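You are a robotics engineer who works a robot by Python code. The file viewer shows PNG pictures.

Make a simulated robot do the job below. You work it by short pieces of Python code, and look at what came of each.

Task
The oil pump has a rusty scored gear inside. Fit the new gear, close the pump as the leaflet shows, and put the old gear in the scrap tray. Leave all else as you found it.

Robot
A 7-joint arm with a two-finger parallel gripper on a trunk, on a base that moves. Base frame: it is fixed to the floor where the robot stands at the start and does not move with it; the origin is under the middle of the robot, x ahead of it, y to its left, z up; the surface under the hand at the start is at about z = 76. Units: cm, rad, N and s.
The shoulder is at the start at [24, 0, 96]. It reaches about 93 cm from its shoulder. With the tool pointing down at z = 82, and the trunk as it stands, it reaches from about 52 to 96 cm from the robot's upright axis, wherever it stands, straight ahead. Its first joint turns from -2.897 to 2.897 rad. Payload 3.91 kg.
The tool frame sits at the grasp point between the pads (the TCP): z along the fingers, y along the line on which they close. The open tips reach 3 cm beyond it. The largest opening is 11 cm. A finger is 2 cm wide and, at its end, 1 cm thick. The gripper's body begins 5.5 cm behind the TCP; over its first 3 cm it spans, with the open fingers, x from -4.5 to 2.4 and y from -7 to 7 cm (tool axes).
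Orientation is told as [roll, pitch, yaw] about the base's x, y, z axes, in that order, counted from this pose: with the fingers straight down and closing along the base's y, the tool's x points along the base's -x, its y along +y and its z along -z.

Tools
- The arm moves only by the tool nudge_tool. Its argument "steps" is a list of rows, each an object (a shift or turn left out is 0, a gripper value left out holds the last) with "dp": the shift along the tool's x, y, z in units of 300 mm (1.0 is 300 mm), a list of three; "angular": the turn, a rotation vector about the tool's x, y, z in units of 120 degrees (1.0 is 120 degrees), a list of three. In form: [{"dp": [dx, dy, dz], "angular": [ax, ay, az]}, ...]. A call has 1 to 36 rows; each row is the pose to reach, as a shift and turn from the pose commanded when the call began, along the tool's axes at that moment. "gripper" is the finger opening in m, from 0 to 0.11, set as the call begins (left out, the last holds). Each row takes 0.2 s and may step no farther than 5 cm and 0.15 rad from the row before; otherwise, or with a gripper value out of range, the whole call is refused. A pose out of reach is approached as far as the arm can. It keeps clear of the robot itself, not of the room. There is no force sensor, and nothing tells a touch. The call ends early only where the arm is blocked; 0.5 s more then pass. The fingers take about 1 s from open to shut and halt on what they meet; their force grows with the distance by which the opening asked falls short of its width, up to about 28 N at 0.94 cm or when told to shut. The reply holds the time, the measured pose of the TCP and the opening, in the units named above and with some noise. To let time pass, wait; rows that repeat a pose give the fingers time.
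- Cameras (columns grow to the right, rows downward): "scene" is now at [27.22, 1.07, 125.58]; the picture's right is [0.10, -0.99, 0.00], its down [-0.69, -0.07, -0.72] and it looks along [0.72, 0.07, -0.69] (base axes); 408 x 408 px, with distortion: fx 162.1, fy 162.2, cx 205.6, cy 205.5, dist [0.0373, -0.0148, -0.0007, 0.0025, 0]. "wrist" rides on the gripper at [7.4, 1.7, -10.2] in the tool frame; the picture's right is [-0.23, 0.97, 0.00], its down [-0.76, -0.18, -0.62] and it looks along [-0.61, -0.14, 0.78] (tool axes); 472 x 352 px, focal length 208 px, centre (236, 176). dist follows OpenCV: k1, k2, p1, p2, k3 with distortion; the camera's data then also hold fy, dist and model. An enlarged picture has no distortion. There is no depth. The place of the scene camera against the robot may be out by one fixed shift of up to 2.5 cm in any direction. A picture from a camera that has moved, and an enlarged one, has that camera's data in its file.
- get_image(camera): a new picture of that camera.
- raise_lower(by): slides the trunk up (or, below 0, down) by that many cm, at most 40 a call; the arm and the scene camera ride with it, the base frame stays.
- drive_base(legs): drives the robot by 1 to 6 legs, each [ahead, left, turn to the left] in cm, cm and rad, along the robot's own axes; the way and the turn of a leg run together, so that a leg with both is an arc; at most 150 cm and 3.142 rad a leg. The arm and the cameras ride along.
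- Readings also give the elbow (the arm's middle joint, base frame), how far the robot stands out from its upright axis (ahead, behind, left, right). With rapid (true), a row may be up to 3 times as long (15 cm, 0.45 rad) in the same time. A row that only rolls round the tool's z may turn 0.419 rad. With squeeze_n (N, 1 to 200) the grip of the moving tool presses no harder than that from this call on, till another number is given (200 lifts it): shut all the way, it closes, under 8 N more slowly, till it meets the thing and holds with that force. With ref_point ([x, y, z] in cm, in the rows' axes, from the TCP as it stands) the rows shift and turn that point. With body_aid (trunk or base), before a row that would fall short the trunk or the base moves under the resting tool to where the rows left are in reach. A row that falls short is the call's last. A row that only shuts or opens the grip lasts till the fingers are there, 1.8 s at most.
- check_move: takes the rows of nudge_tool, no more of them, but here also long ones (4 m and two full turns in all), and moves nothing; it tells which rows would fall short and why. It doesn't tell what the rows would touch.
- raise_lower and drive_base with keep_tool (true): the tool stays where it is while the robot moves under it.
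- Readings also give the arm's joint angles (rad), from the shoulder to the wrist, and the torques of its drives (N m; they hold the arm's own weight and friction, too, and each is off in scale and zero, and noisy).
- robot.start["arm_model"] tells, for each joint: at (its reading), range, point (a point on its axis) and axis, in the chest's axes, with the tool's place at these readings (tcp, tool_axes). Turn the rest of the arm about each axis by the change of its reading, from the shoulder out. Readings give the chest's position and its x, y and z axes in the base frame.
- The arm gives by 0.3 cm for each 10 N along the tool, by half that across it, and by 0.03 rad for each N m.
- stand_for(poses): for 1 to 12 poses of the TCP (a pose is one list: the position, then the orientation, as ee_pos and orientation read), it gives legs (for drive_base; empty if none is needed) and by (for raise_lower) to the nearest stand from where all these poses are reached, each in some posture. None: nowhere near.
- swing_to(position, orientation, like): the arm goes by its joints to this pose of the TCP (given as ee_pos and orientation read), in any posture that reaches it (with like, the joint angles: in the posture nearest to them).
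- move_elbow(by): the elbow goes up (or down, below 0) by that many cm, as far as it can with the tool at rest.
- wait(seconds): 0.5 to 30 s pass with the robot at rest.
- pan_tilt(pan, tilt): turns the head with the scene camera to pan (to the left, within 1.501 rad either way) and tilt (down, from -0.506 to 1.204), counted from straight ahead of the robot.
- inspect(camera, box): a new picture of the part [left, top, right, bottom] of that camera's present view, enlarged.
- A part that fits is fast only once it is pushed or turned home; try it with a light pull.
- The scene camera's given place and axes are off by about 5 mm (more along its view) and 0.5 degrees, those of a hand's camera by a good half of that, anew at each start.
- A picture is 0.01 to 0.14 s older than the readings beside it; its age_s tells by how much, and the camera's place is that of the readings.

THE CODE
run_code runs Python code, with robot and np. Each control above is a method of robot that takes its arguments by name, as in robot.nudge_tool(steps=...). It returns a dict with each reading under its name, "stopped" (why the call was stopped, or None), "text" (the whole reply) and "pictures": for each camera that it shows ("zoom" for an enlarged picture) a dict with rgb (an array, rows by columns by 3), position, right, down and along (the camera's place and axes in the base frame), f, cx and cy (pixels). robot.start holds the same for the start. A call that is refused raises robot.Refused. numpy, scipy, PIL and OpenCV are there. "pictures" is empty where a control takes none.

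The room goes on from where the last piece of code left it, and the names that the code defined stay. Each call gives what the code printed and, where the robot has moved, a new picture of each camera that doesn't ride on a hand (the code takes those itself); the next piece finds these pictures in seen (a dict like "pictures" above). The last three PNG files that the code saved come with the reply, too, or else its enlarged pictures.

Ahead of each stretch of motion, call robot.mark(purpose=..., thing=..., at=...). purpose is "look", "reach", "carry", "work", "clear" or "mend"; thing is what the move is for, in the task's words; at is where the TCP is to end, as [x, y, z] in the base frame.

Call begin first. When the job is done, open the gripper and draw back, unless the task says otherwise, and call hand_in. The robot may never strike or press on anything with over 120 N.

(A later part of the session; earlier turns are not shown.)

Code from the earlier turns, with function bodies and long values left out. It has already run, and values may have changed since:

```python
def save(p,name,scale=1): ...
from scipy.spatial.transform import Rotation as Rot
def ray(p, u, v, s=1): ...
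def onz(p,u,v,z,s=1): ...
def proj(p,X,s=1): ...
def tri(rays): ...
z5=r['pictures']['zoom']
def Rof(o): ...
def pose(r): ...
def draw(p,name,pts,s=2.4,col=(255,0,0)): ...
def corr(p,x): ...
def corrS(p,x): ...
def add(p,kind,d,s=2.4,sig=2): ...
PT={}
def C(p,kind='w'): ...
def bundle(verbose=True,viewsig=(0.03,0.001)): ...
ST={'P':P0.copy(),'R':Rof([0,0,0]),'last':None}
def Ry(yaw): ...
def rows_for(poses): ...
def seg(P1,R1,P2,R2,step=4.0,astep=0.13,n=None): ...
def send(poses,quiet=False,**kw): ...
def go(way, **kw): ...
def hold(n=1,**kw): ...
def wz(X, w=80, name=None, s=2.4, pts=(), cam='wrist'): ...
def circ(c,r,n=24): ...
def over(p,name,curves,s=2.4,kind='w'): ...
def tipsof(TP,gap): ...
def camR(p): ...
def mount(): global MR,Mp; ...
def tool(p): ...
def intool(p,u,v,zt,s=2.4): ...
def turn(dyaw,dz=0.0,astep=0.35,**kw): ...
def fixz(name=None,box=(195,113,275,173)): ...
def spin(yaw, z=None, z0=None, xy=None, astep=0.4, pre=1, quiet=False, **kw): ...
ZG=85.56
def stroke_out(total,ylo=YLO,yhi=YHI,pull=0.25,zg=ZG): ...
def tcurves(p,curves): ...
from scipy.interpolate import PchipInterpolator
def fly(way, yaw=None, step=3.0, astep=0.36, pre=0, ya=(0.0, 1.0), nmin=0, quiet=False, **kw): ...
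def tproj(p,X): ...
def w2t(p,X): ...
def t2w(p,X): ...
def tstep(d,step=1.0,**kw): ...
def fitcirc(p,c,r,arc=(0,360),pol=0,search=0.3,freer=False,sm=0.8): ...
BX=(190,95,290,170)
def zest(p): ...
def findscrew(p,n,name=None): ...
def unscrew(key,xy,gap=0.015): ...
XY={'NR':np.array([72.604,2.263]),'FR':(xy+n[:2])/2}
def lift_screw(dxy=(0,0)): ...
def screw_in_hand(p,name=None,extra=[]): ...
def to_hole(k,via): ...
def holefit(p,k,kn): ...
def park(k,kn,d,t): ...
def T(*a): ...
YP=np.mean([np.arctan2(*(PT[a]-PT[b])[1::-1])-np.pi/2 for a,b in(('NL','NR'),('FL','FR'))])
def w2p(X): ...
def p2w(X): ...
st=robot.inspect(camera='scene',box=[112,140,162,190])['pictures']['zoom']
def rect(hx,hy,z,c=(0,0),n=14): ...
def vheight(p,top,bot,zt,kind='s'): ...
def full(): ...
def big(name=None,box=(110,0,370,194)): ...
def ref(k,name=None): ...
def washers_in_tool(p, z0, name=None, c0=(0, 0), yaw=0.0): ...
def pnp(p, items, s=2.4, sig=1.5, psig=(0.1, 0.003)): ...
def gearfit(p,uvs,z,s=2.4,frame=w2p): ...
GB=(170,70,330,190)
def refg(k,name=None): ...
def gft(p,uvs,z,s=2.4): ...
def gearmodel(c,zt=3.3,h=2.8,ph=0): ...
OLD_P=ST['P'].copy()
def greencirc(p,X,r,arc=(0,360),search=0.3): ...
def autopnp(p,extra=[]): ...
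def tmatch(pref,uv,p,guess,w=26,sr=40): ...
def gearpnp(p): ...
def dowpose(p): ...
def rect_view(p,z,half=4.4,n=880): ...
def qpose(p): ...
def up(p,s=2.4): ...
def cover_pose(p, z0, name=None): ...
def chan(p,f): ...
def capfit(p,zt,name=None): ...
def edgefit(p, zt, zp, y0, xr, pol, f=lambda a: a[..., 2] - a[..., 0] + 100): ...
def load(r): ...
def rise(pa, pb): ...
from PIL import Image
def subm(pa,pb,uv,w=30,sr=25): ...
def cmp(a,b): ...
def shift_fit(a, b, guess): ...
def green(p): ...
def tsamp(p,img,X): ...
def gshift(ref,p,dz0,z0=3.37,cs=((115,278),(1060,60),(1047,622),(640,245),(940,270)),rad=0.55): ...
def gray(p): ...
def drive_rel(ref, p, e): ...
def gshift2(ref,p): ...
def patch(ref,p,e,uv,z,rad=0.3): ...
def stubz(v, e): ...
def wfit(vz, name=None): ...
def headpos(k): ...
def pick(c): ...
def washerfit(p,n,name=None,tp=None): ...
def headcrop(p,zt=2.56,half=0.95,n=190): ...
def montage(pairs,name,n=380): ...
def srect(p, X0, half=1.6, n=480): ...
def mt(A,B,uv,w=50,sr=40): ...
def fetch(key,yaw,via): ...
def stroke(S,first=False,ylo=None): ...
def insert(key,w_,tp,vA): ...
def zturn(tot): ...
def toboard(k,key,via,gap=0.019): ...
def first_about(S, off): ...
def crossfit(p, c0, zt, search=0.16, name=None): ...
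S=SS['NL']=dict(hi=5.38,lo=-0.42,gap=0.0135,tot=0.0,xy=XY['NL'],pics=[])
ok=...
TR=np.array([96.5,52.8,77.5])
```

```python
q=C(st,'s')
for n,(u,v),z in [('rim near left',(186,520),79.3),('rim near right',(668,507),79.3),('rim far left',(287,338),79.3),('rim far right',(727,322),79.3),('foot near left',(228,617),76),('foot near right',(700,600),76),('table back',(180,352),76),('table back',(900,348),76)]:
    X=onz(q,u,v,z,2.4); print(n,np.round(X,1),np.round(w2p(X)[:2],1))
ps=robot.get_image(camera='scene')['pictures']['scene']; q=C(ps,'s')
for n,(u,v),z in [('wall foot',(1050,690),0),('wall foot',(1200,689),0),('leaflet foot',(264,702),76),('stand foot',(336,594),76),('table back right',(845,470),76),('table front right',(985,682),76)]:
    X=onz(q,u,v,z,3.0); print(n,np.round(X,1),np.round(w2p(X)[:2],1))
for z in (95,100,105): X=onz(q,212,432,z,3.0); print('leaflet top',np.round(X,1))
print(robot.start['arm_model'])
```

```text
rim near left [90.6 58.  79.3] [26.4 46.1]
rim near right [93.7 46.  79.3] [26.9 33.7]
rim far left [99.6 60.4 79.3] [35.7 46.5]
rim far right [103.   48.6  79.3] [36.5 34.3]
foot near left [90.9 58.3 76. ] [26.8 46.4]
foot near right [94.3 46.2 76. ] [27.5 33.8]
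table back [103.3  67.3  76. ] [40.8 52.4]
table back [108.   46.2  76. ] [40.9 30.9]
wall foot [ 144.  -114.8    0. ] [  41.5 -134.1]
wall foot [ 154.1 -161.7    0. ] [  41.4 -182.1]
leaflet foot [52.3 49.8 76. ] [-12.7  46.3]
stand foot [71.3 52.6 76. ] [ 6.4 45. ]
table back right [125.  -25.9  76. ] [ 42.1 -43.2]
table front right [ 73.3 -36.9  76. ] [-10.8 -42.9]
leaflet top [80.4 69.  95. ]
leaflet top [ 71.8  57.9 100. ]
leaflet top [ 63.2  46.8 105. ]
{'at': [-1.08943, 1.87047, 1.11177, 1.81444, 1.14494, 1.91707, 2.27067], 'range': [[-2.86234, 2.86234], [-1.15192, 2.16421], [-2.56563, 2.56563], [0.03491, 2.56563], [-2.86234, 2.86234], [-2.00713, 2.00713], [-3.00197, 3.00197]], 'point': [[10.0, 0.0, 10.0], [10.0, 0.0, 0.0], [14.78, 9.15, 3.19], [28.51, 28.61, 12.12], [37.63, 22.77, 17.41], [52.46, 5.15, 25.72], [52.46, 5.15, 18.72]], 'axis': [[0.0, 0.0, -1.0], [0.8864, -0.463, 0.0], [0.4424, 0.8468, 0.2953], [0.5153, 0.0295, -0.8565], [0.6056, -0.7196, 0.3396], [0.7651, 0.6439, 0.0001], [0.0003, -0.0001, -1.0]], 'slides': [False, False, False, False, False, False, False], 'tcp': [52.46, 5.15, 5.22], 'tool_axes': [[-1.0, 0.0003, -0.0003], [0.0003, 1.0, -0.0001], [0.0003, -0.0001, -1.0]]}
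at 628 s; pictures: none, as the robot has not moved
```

```python
TC=p2w([31.4,40.1,0]); TC[2]=76.3; AZ=0.63; u_=np.array([np.cos(AZ),np.sin(AZ),0])
def Rt(th,az=AZ): return Rot.from_rotvec(-th*np.array([-np.sin(az),np.cos(az),0])).as_matrix()@Ry(az)
def place(th,back=0.4):
    R=Rt(th); zt=R[:,2]; G=TC-back*u_; G[2]=76.3+max(0.7*np.sin(th)+2.55*np.cos(th),2.07*np.sin(th)+1.4*np.cos(th)); return G-4.75*zt,R
for th in (0.70,0.85):
    Pq,Rq=place(th); print(th,np.round(Pq,2),np.round(Rq[:,2],2))
    print(robot.check_move(steps=rows_for([(ST['P']+[0,0,8],ST['R']),(Pq+[0,0,7],Rq),(Pq,Rq)]))['text'])
P=ST['P'].copy()
robot.mark(purpose='clear',thing='NL cover screw',at=[P[0],P[1],88.6])
r=send([(P,ST['R'])]+[(np.array([P[0],P[1],h]),ST['R']) for h in (86.6,88.6)],gripper=0.0135,quiet=True)
nl=big('a.png',box=(150,40,330,175))
robot.mark(purpose='reach',thing='old gear',at=list(OLD_P))
r=fly([p2w([-4.2,2.5,90.6]),p2w([-4.4,-10,90.6]),[OLD_P[0]-0.1,OLD_P[1]+0.4,88.0],[OLD_P[0],OLD_P[1],85.4]],YP,gripper=0.022)
vo=big(None,GB); g=w2t(vo,PT['hg']); g[2]=zest(vo)-81.59
c=fitcirc(vo,g,0.6,search=0.35,freer=True); print(g,c); over(vo,'b.png',tcurves(vo,[circ(c[0],c[1]),circ([0.03,-0.02,c[0][2]],0.7)]))
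sEnd=wz(p2w([0,0,82]),45,'c.png',cam='scene')
```

```text
0.7 [93.94 51.16 82.34] [ 0.52  0.38 -0.76]
would fall short: row 2, 3 (row 2: joint 7 at its end (1 is at the shoulder); short by 2.5 cm and 0.052 rad; no clear posture reaches the last pose from here; it does with the base 10.0 cm ahead and 0.0 to the left; with body_aid the robot looks for a place from which the rows are in reach)
0.85 [93.52 50.86 81.91] [ 0.61  0.44 -0.66]
every row is in reach
t 632.6 pos [ 75.38 -12.35  85.22] err [ 0.008  0.063 -0.18 ] ori [0.0, 0.001, 0.215] aerr [-0.     0.001 -0.001] gap 2.23 stop None
   q [-0.611, 1.782, 1.51, 1.662, 1.354, 1.613, 1.864] tau [-0.72, 16.78, -9.42, -1.77, 0.09, -0.19, -0.17] chest [13.92, 0.0, 95.83]
[-0.061 -0.07   3.724] (array([ 0.025, -0.056,  3.724]), np.float64(0.66), np.float64(0.24))
at 633 s; pictures: scene, a.png, b.png, c.png
```

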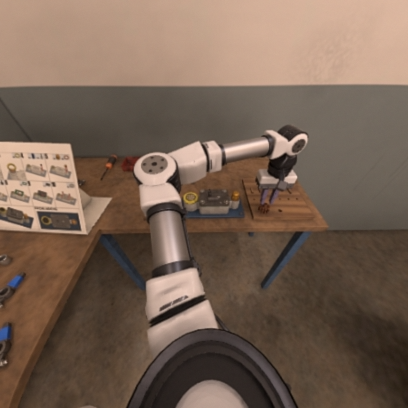

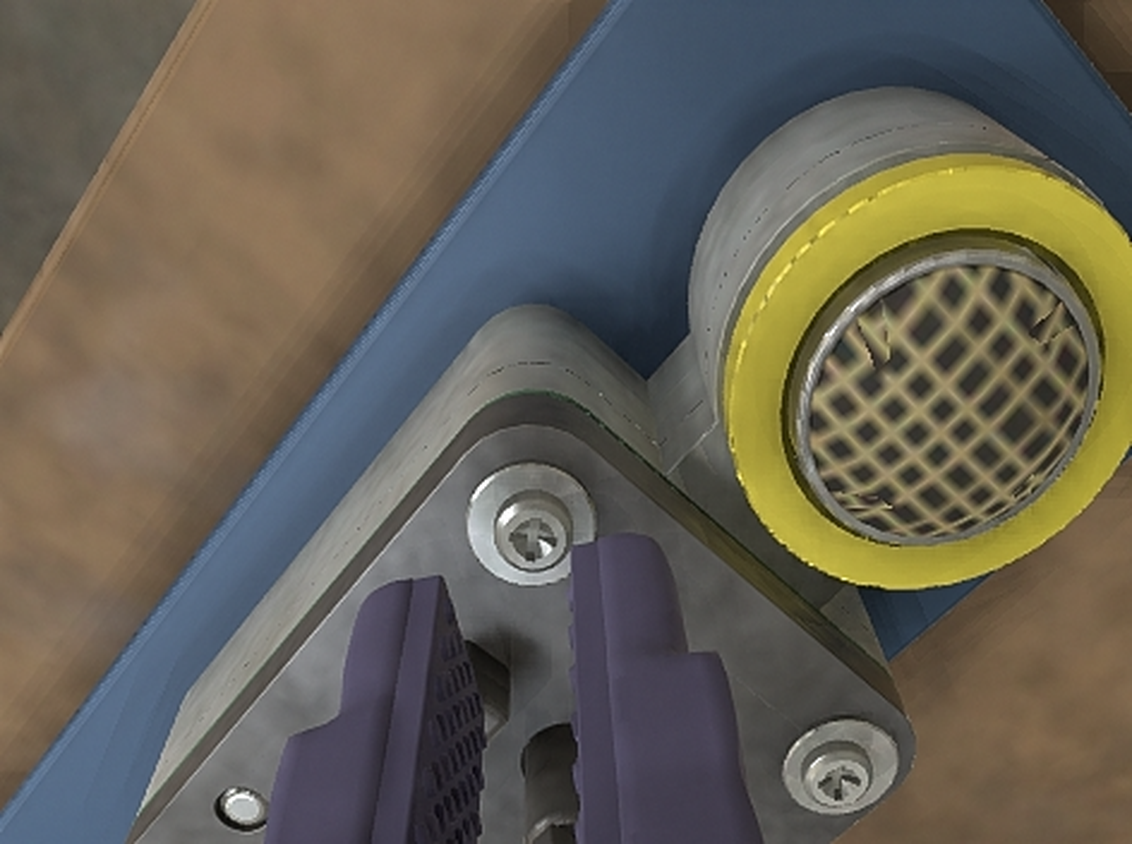

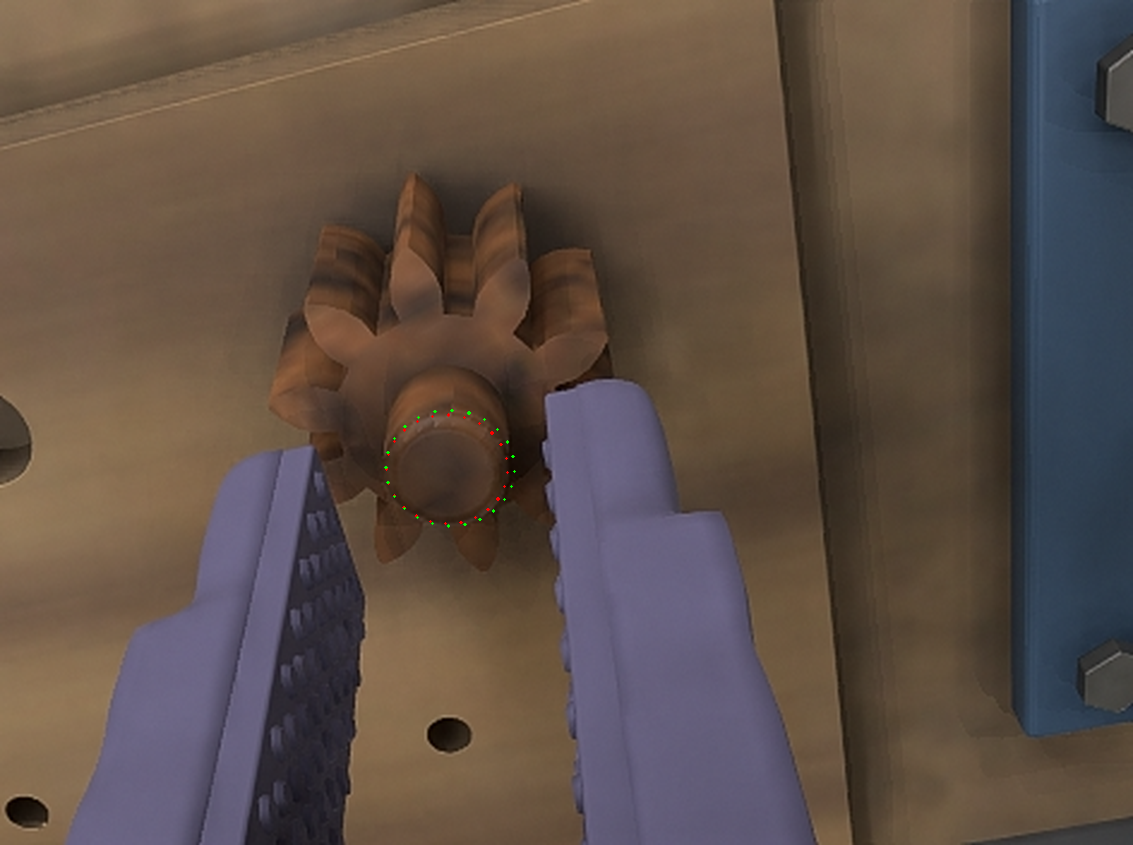

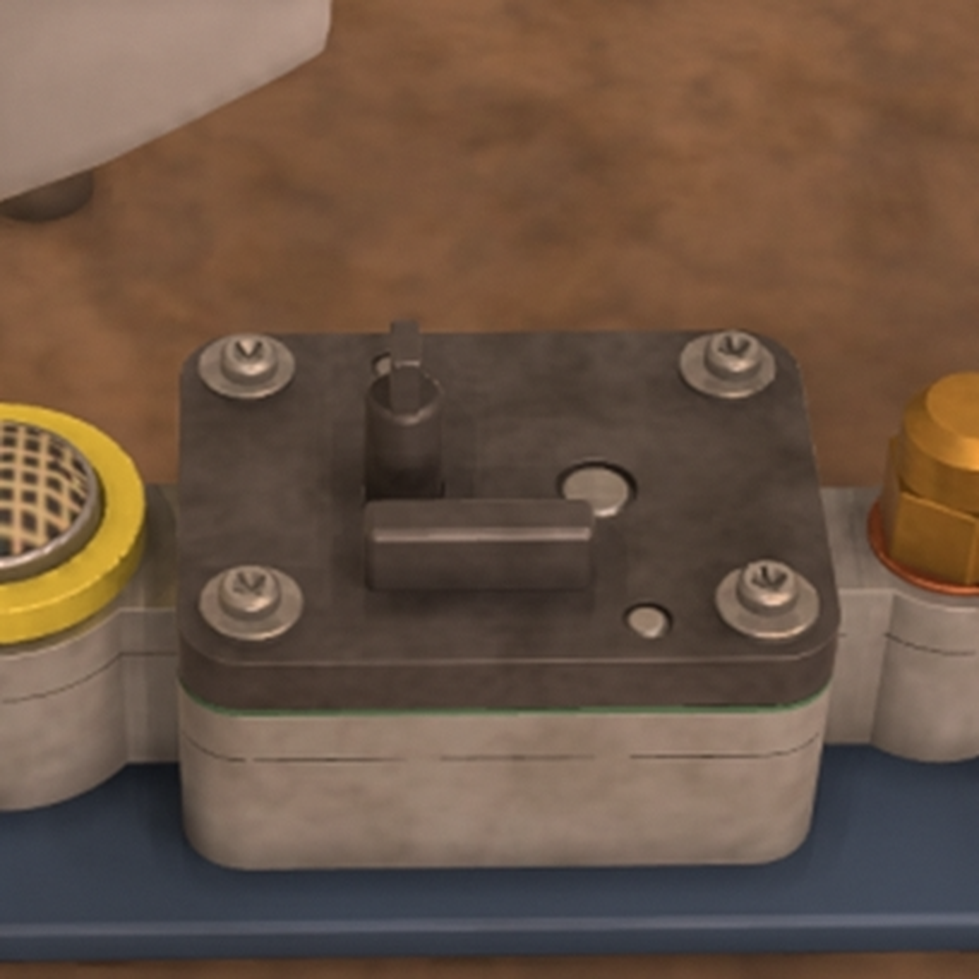

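```python
X0=p2w([0,0,82.4]); A=srect(z5,X0,6.6,1980); B=srect(sEnd,X0,6.6,1980)
q=C(z5,'s'); a=X0-q['position']; a/=np.linalg.norm(a); rt=np.cross(a,[0,0,1]); rt/=np.linalg.norm(rt); dn=np.cross(a,rt)
def px(X):
    d=X-q['position']; W=q['position']+d*np.dot(X0-q['position'],a)/np.dot(d,a)-X0; return int(990+150*W@rt),int(990+150*W@dn)
tiles=[]
for key in ['NL','FL','FR','NR']:
    u,v_=px(PT[key]); tiles.append(np.vstack([A[v_-150:v_+210,u-190:u+190],B[v_-150:v_+210,u-190:u+190]]))
Image.fromarray(np.hstack(tiles)).save('a.png')
for n,X in {'rib':p2w([-2.2,0.3,83.3]),'dowel':PT['dowN'],'cornerNL':p2w([-4.2,5.2,82.3]),'cornerFR':p2w([4.3,-5.4,82.3])}.items(): print(n,mt(A,B,px(X),w=70,sr=25))
for key in ['NL','FL','FR','NR']:
    u,v_=px(PT[key]); print(key,mt(A,B,(u,v_+10),w=78,sr=25))
from scipy.spatial.transform import Slerp
def arcpath(way,R1,n,ra=(0.15,0.95),P0=None,R0=None):
    P0=ST['P'] if P0 is None else P0; R0=ST['R'] if R0 is None else R0
    W=np.array([P0]+[np.array(w,float) for w in way]); d=np.r_[0,np.cumsum(np.linalg.norm(np.diff(W,axis=0),axis=1)+1e-6)]; f=PchipInterpolator(d,W)
    sl=Slerp([0,1],Rot.from_matrix([R0,R1])); out=[]
    for i in range(1,n+1):
        t=i/n; s=0.35*t+0.65*(3*t*t-2*t**3); b=np.clip((t-ra[0])/(ra[1]-ra[0]),0,1); out.append((f(s*d[-1]),sl(b*b*(3-2*b)*0.5+0.5*b).as_matrix()))
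    return out
Pq,Rq=place(0.86,1.2); print(Pq)
WAY=[[OLD_P[0],OLD_P[1],87.5],p2w([3,-16,91]),p2w([12,0,92.5]),p2w([20,22,91]),Pq+np.array([0,0,6.0])-1.5*u_]
path=arcpath(WAY,Rq,32,P0=OLD_P)
print(max(np.linalg.norm(a_[0]-b_[0]) for a_,b_ in zip(path,path[1:])))
print(robot.check_move(steps=rows_for(path+[(Pq,Rq)]))['text'])
```

```text
rib (0.04666666666666667, 0.006666666666666667, 0.99)
dowel (-0.006666666666666667, -0.013333333333333334, 0.98)
cornerNL (0.03333333333333333, -0.006666666666666667, 0.98)
cornerFR (-0.04, 0.02, 0.84)
NL (-0.006666666666666667, -0.006666666666666667, 0.78)
FL (0.06, -0.02, 0.81)
FR (-0.04, 0.0, 0.87)
NR (-0.04, -0.006666666666666667, 0.92)
[92.853 50.373 81.881]
2.9936717574125056
every row is in reach
at 633 s; pictures: scene, a.png
```

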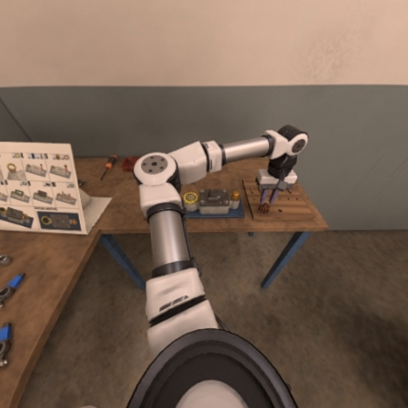

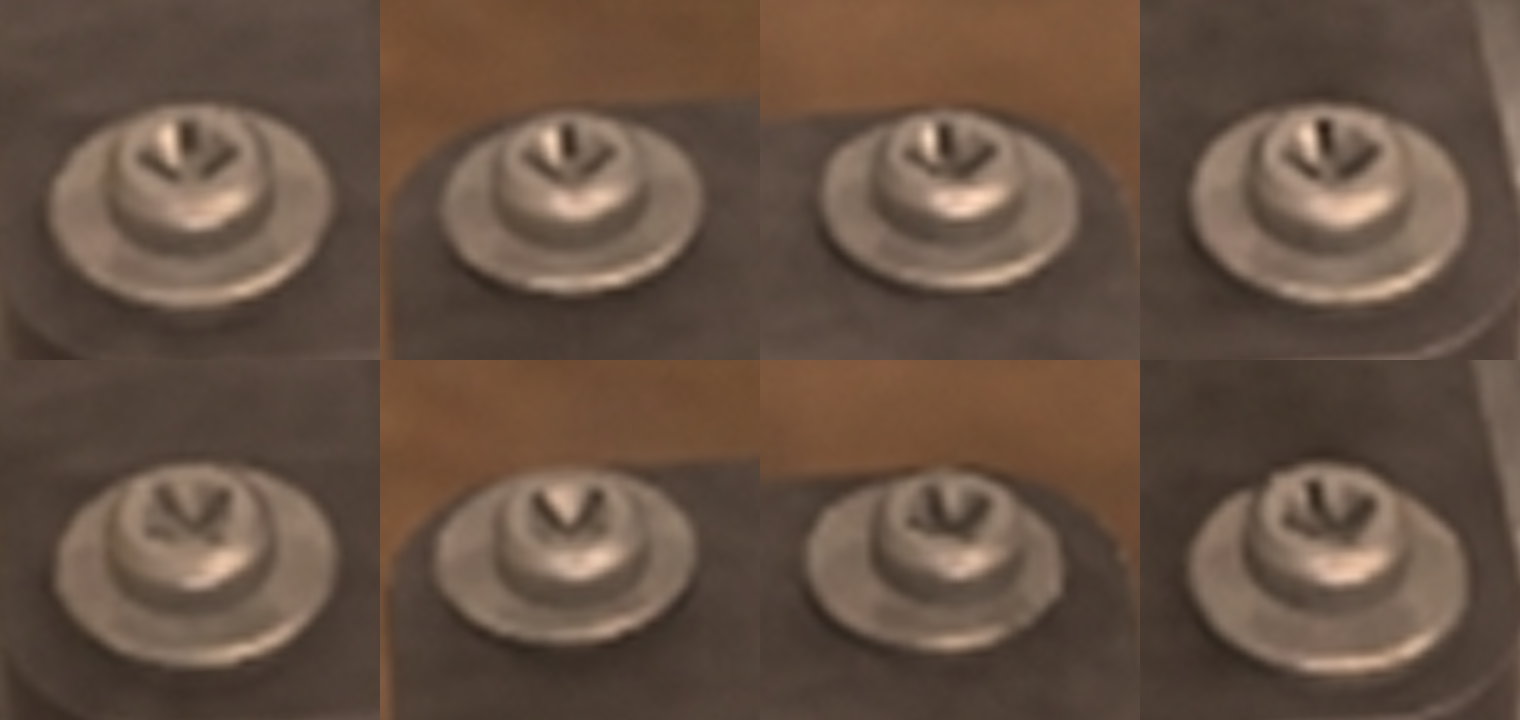

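```python
P=np.array([OLD_P[0],OLD_P[1]-0.02,83.85])
r=go([(P,None,0.8)],quiet=True); r=hold(1,gripper=0.0)
if 1.2<r['finger_gap']<1.42:
    robot.mark(purpose='carry',thing='old gear',at=list(Pq))
    path=[(P+[0,0,0.5],ST['R']),(P+[0,0,1.5],ST['R'])]+arcpath(WAY,Rq,32,P0=P+[0,0,1.5])
    r=send(path); print(r['elbow'])
    v=robot.get_image(camera='wrist')['pictures']['wrist']
    P_,R_=tool(v); tray=[p2w([x,y,z]) for z in (76.3,79.3) for x,y in ((26.6,34),(26.6,46.2),(36.2,46.4),(36.2,34.2))]
    edges=[np.linspace(tray[i],tray[j],14) for i,j in ((4,5),(5,6),(6,7),(7,4))]
    over(v,'a.png',[np.vstack(edges),[TC]]); s=wz(TC+[0,0,5],70,'b.png',cam='scene')
```

```text
t 634.2 pos [ 75.39 -12.45  83.85] err [ 0.018 -0.017  0.   ] ori [0.0, -0.001, 0.215] aerr [ 0.    -0.001 -0.001] gap 1.32 stop None
   q [-0.613, 1.763, 1.529, 1.672, 1.375, 1.592, 1.862] tau [0.55, 17.69, -8.84, -2.24, 0.12, -0.17, -0.15] chest [13.92, 0.0, 95.83]
t 642.1 pos [91.54 49.53 87.91] err [-0.101  0.041  0.029] ori [-0.003, -0.858, 0.634] aerr [-0.003  0.     0.002] gap 1.32 stop None
   q [-1.061, 1.67, 1.595, 0.855, 1.908, 0.852, 2.56] tau [0.58, 26.6, -7.72, -1.81, 0.55, -1.57, -0.06] chest [13.94, 0.01, 95.82]
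[44.76, 29.48, 99.3]
at 642 s; pictures: scene, a.png, b.png
```

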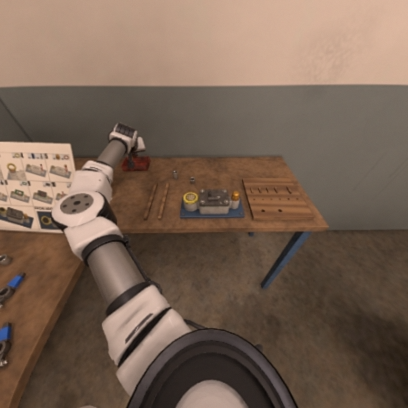

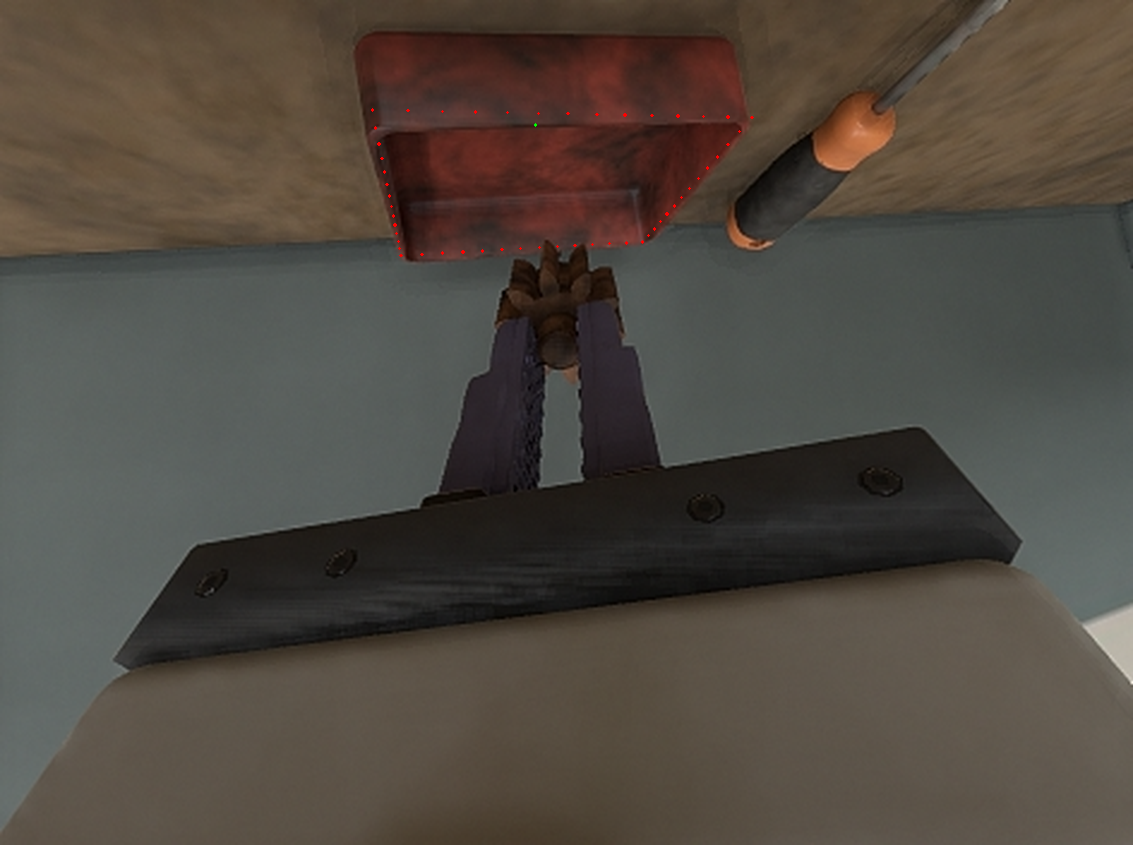

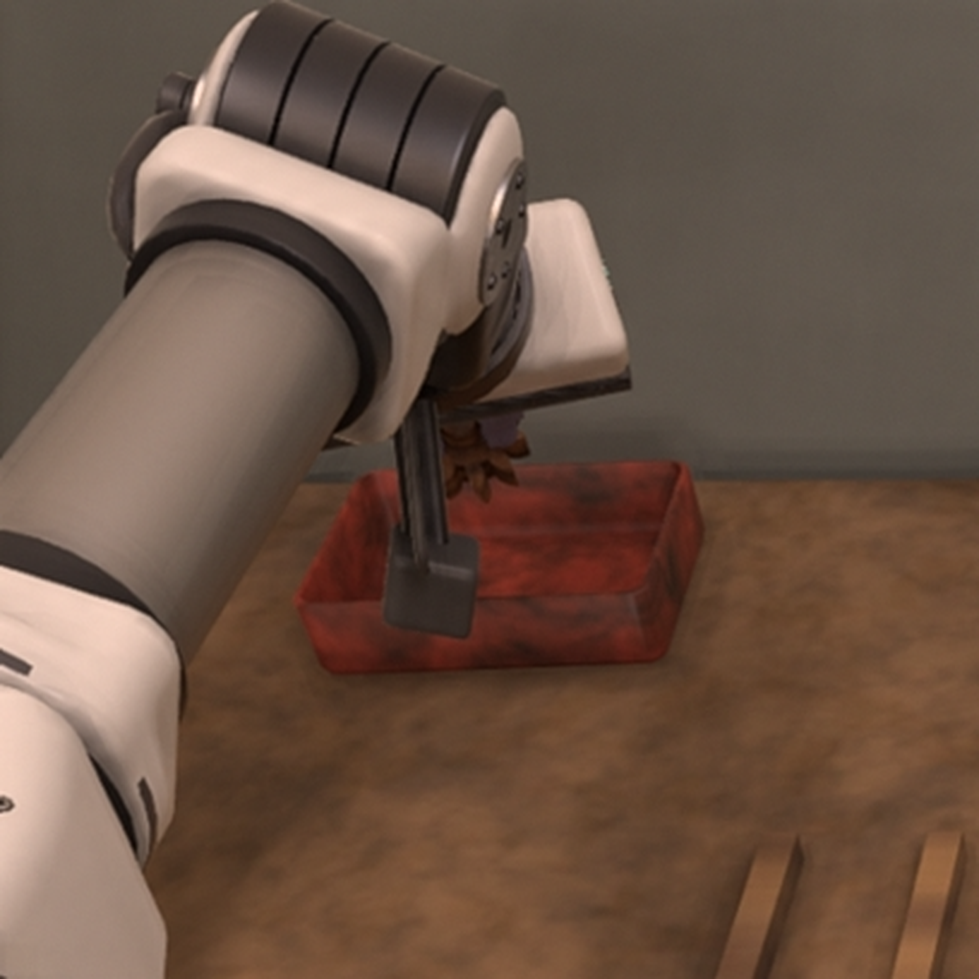

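```python
Pq,Rq=place(0.86,0.4); print(Pq)
L0=load(ST['last'])
r=go([(Pq+[0,0,3.8]-0.2*u_,Rq,1.6),(Pq+[0,0,1.0],None,1.0),(Pq+[0,0,0.35],None,0.35)]); L1=load(r); e1=r['ee_pos'][2]-ST['P'][2]
r=go([(Pq+[0,0,-0.1],None,0.15)]); print(L0,L1,load(r),e1,r['ee_pos'][2]-ST['P'][2])
v=big('a.png',box=(120,20,360,200)); s=wz(TC+[0,0,2],50,'b.png',cam='scene')
```

```text
[93.499 50.844 81.881]
t 644.0 pos [93.46 50.86 82.16] err [-0.039  0.016 -0.071] ori [-0.003, -0.858, 0.634] aerr [-0.003  0.     0.002] gap 1.32 stop None
   q [-0.955, 1.581, 1.607, 0.646, 1.894, 0.756, 2.66] tau [-0.11, 27.24, -5.49, -1.1, 0.64, -1.52, -0.15] chest [13.94, 0.01, 95.82]
t 644.7 pos [93.51 50.84 81.93] err [ 0.011 -0.004  0.149] ori [-0.003, -0.86, 0.634] aerr [-0.002 -0.001  0.002] gap 1.32 stop None
   q [-0.955, 1.576, 1.609, 0.646, 1.897, 0.75, 2.658] tau [-0.23, 26.23, -5.13, -0.59, 0.45, -1.73, -0.12] chest [13.93, 0.01, 95.83]
34.32 32.73 31.36 -0.07122453440213405 0.1487754655978648
at 645 s; pictures: scene, a.png, b.png
```

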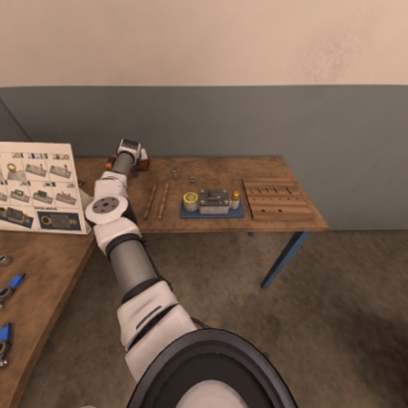

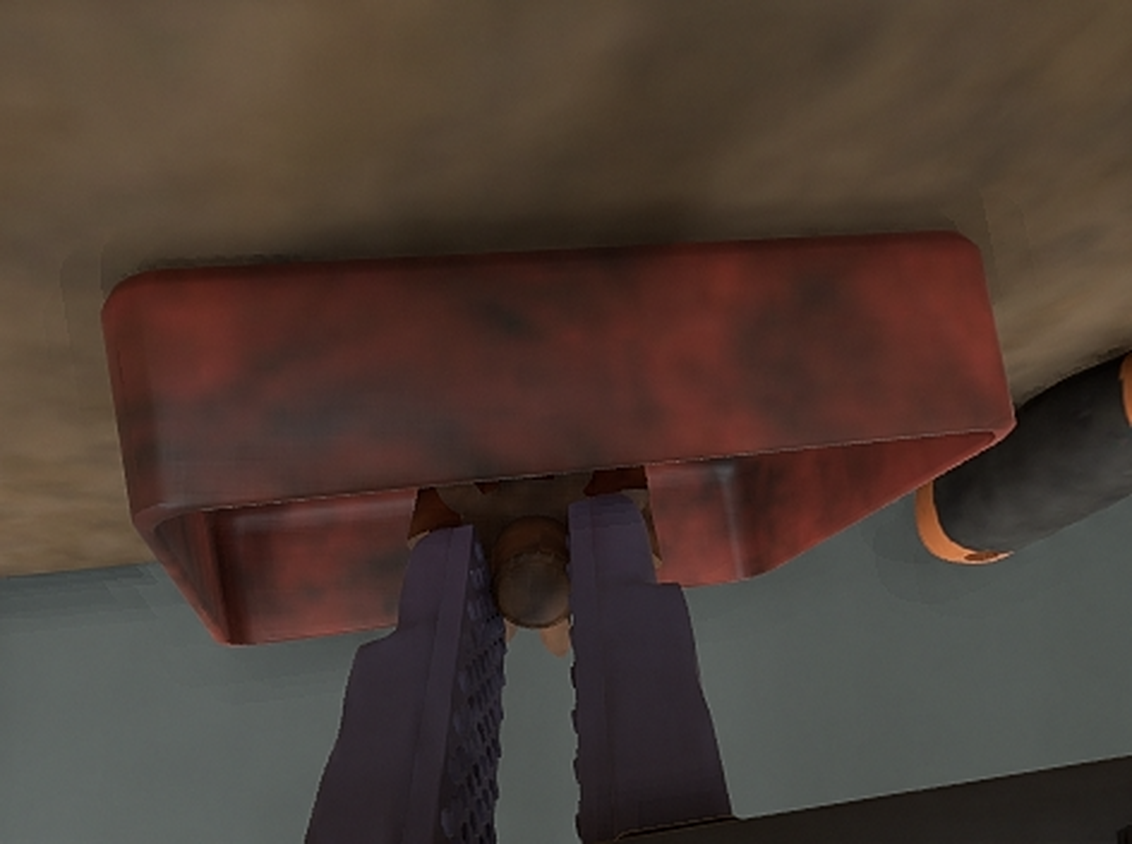

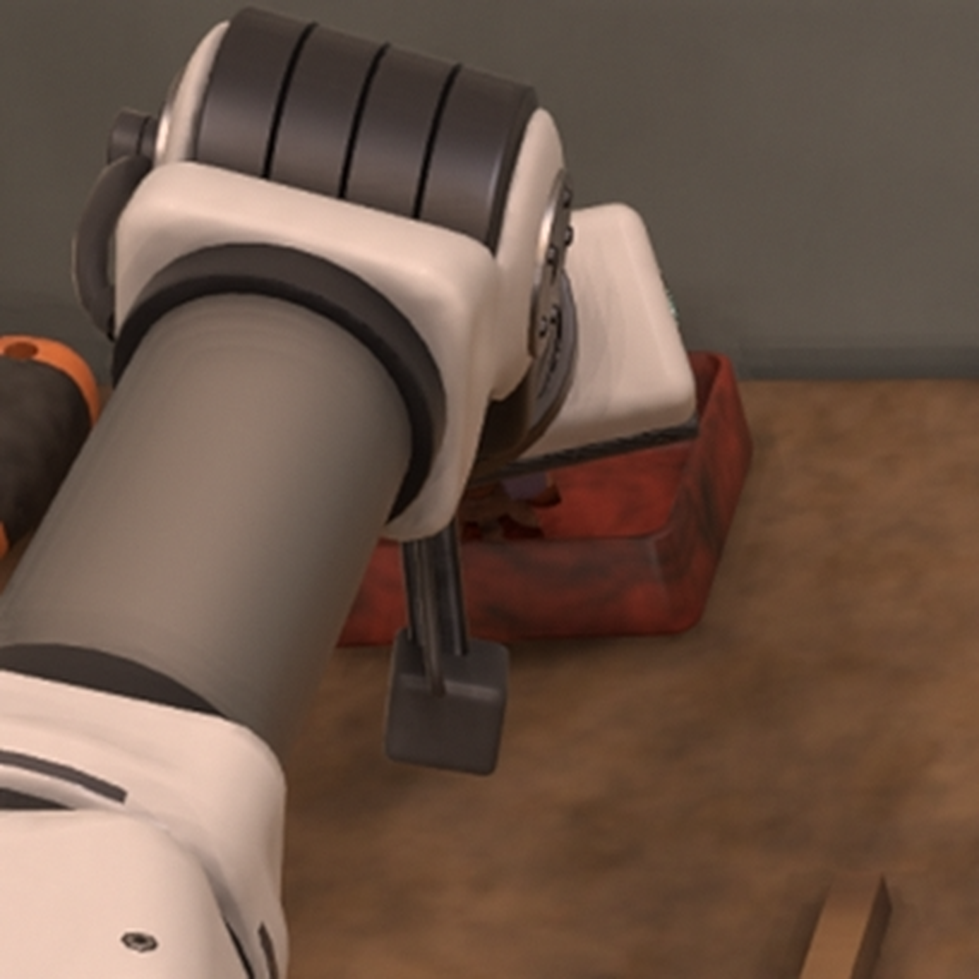

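```python
P=ST['P'].copy(); zt=ST['R'][:,2]; END=np.array([84.0,30.0,97.0])
robot.mark(purpose='clear',thing='old gear',at=list(END))
P1=P-3.0*zt+[0,0,1.5]
poses=[(P,ST['R']),(P-0.8*zt+[0,0,0.2],ST['R']),(P-1.8*zt+[0,0,0.7],ST['R']),(P1,ST['R'])]+arcpath([P1+[-1.5,-1.5,4.5],END],Rt(0.45,0.5),12,ra=(0.1,1.0),P0=P1)
print(robot.check_move(steps=rows_for(poses))['text'])
r=send(poses,gripper=0.045); print(r['elbow'])
s=wz(TC+[0,0,2],50,'a.png',cam='scene')
sE2=wz(p2w([0,0,81]),75,'b.png',cam='scene')
ps=robot.get_image(camera='scene')['pictures']['scene']; save(ps,'c.png',3)
```

```text
every row is in reach
t 648.9 pos [83.89 29.9  96.96] err [-0.11 -0.1  -0.04] ori [0.0, -0.45, 0.496] aerr [ 0.     0.    -0.004] gap 4.5 stop None
   q [-1.155, 1.88, 1.445, 1.321, 1.588, 1.417, 2.438] tau [0.35, 18.8, -8.59, -2.54, 0.4, -0.56, 0.0] chest [14.06, 0.05, 96.28]
[41.05, 29.92, 107.58]
at 649 s; pictures: scene, a.png, b.png, c.png
```

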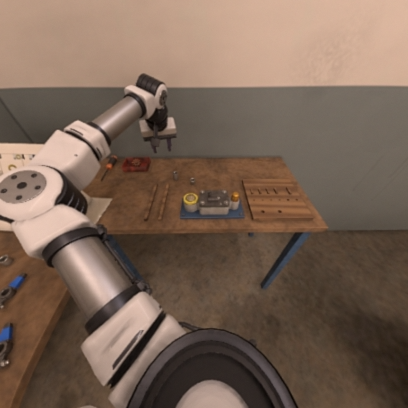

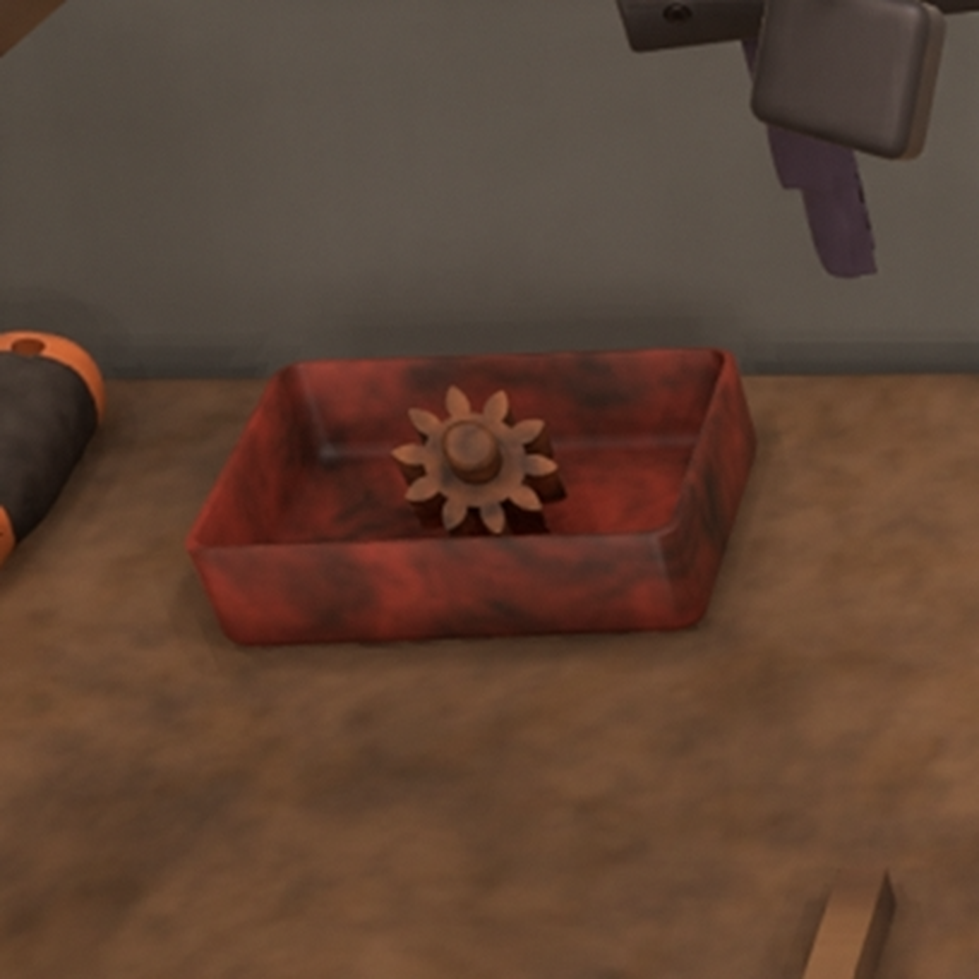

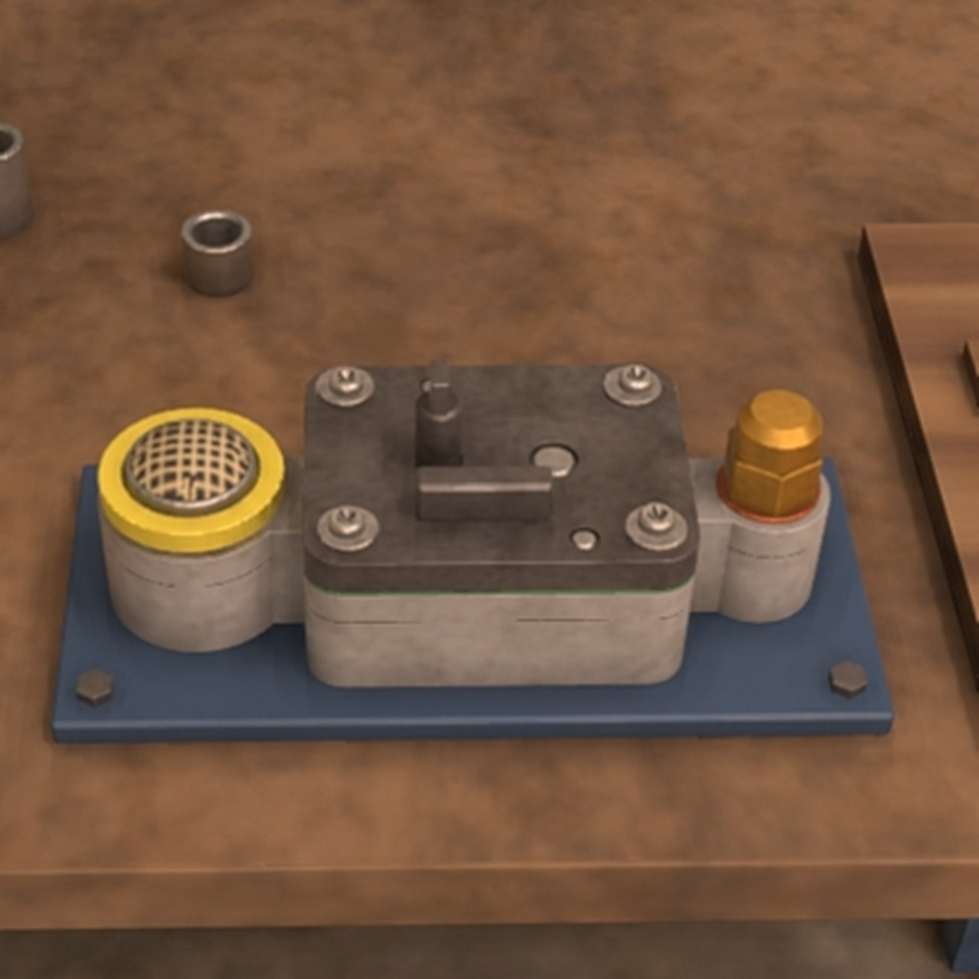

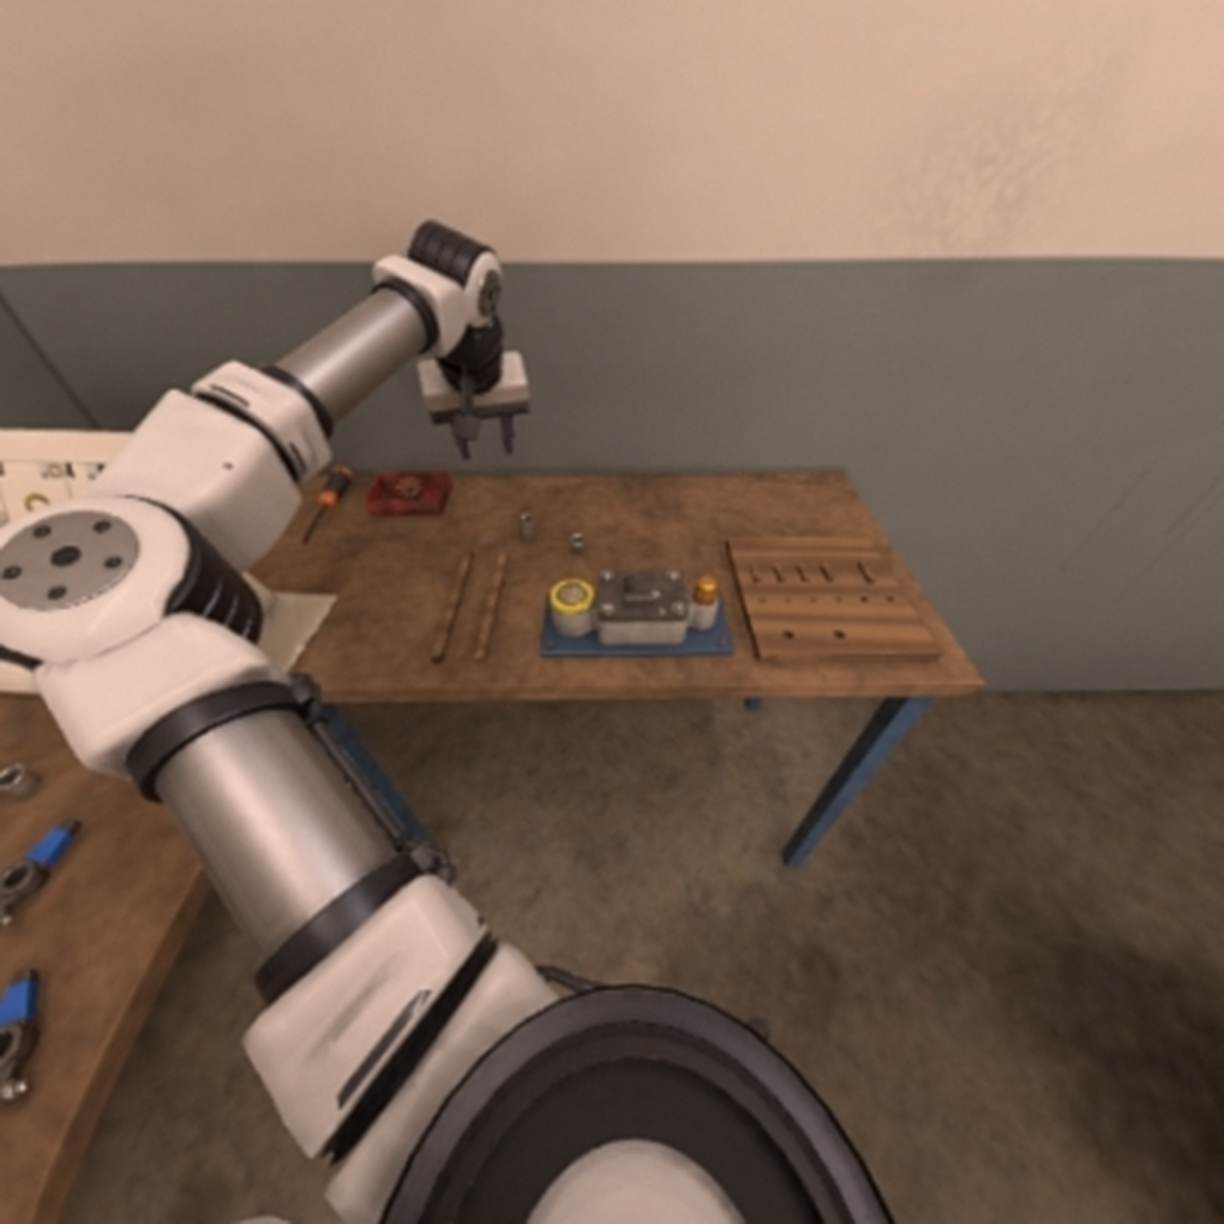

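```python
import time; time.sleep(2)
s2_=wz(TC+[0,0,2],50,'a.png',cam='scene'); print(subm(s,s2_,(475,460),w=70,sr=20))
```

```text
[-0.    0.01  1.  ]
at 649 s; pictures: a.png
```

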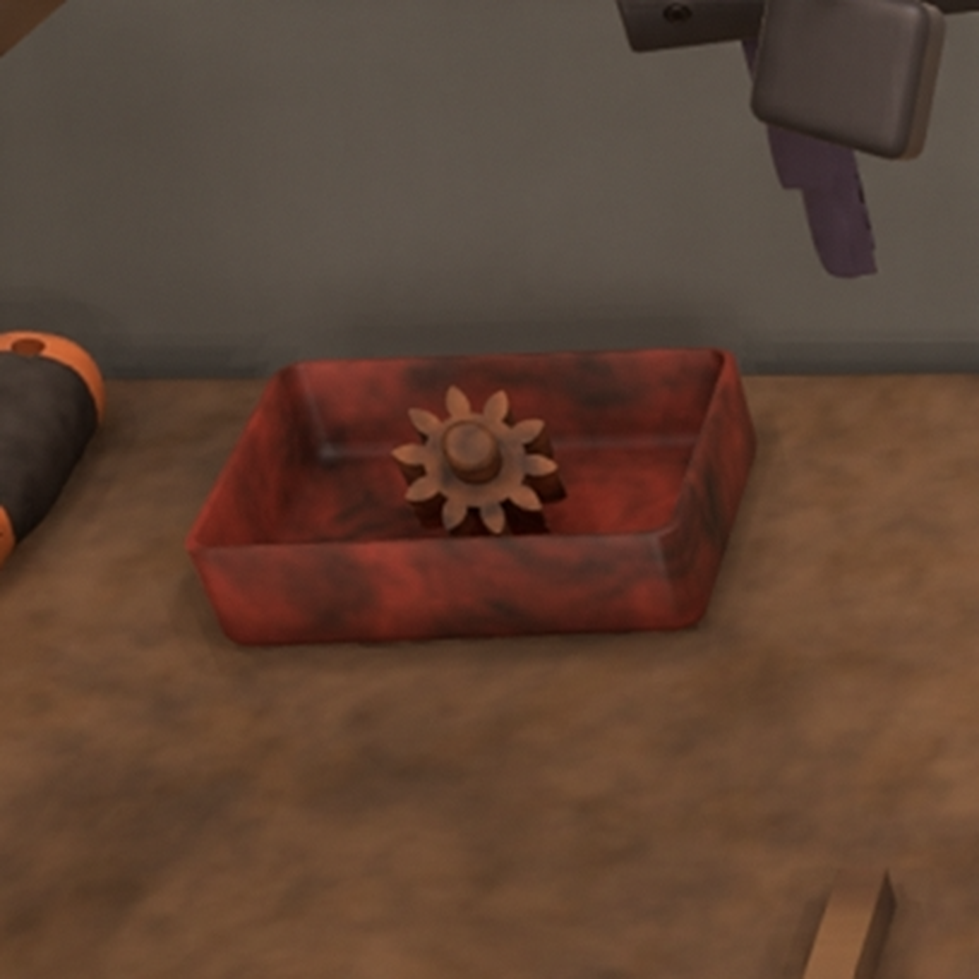

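Request:
hand_in()

```text
Handed in.
```

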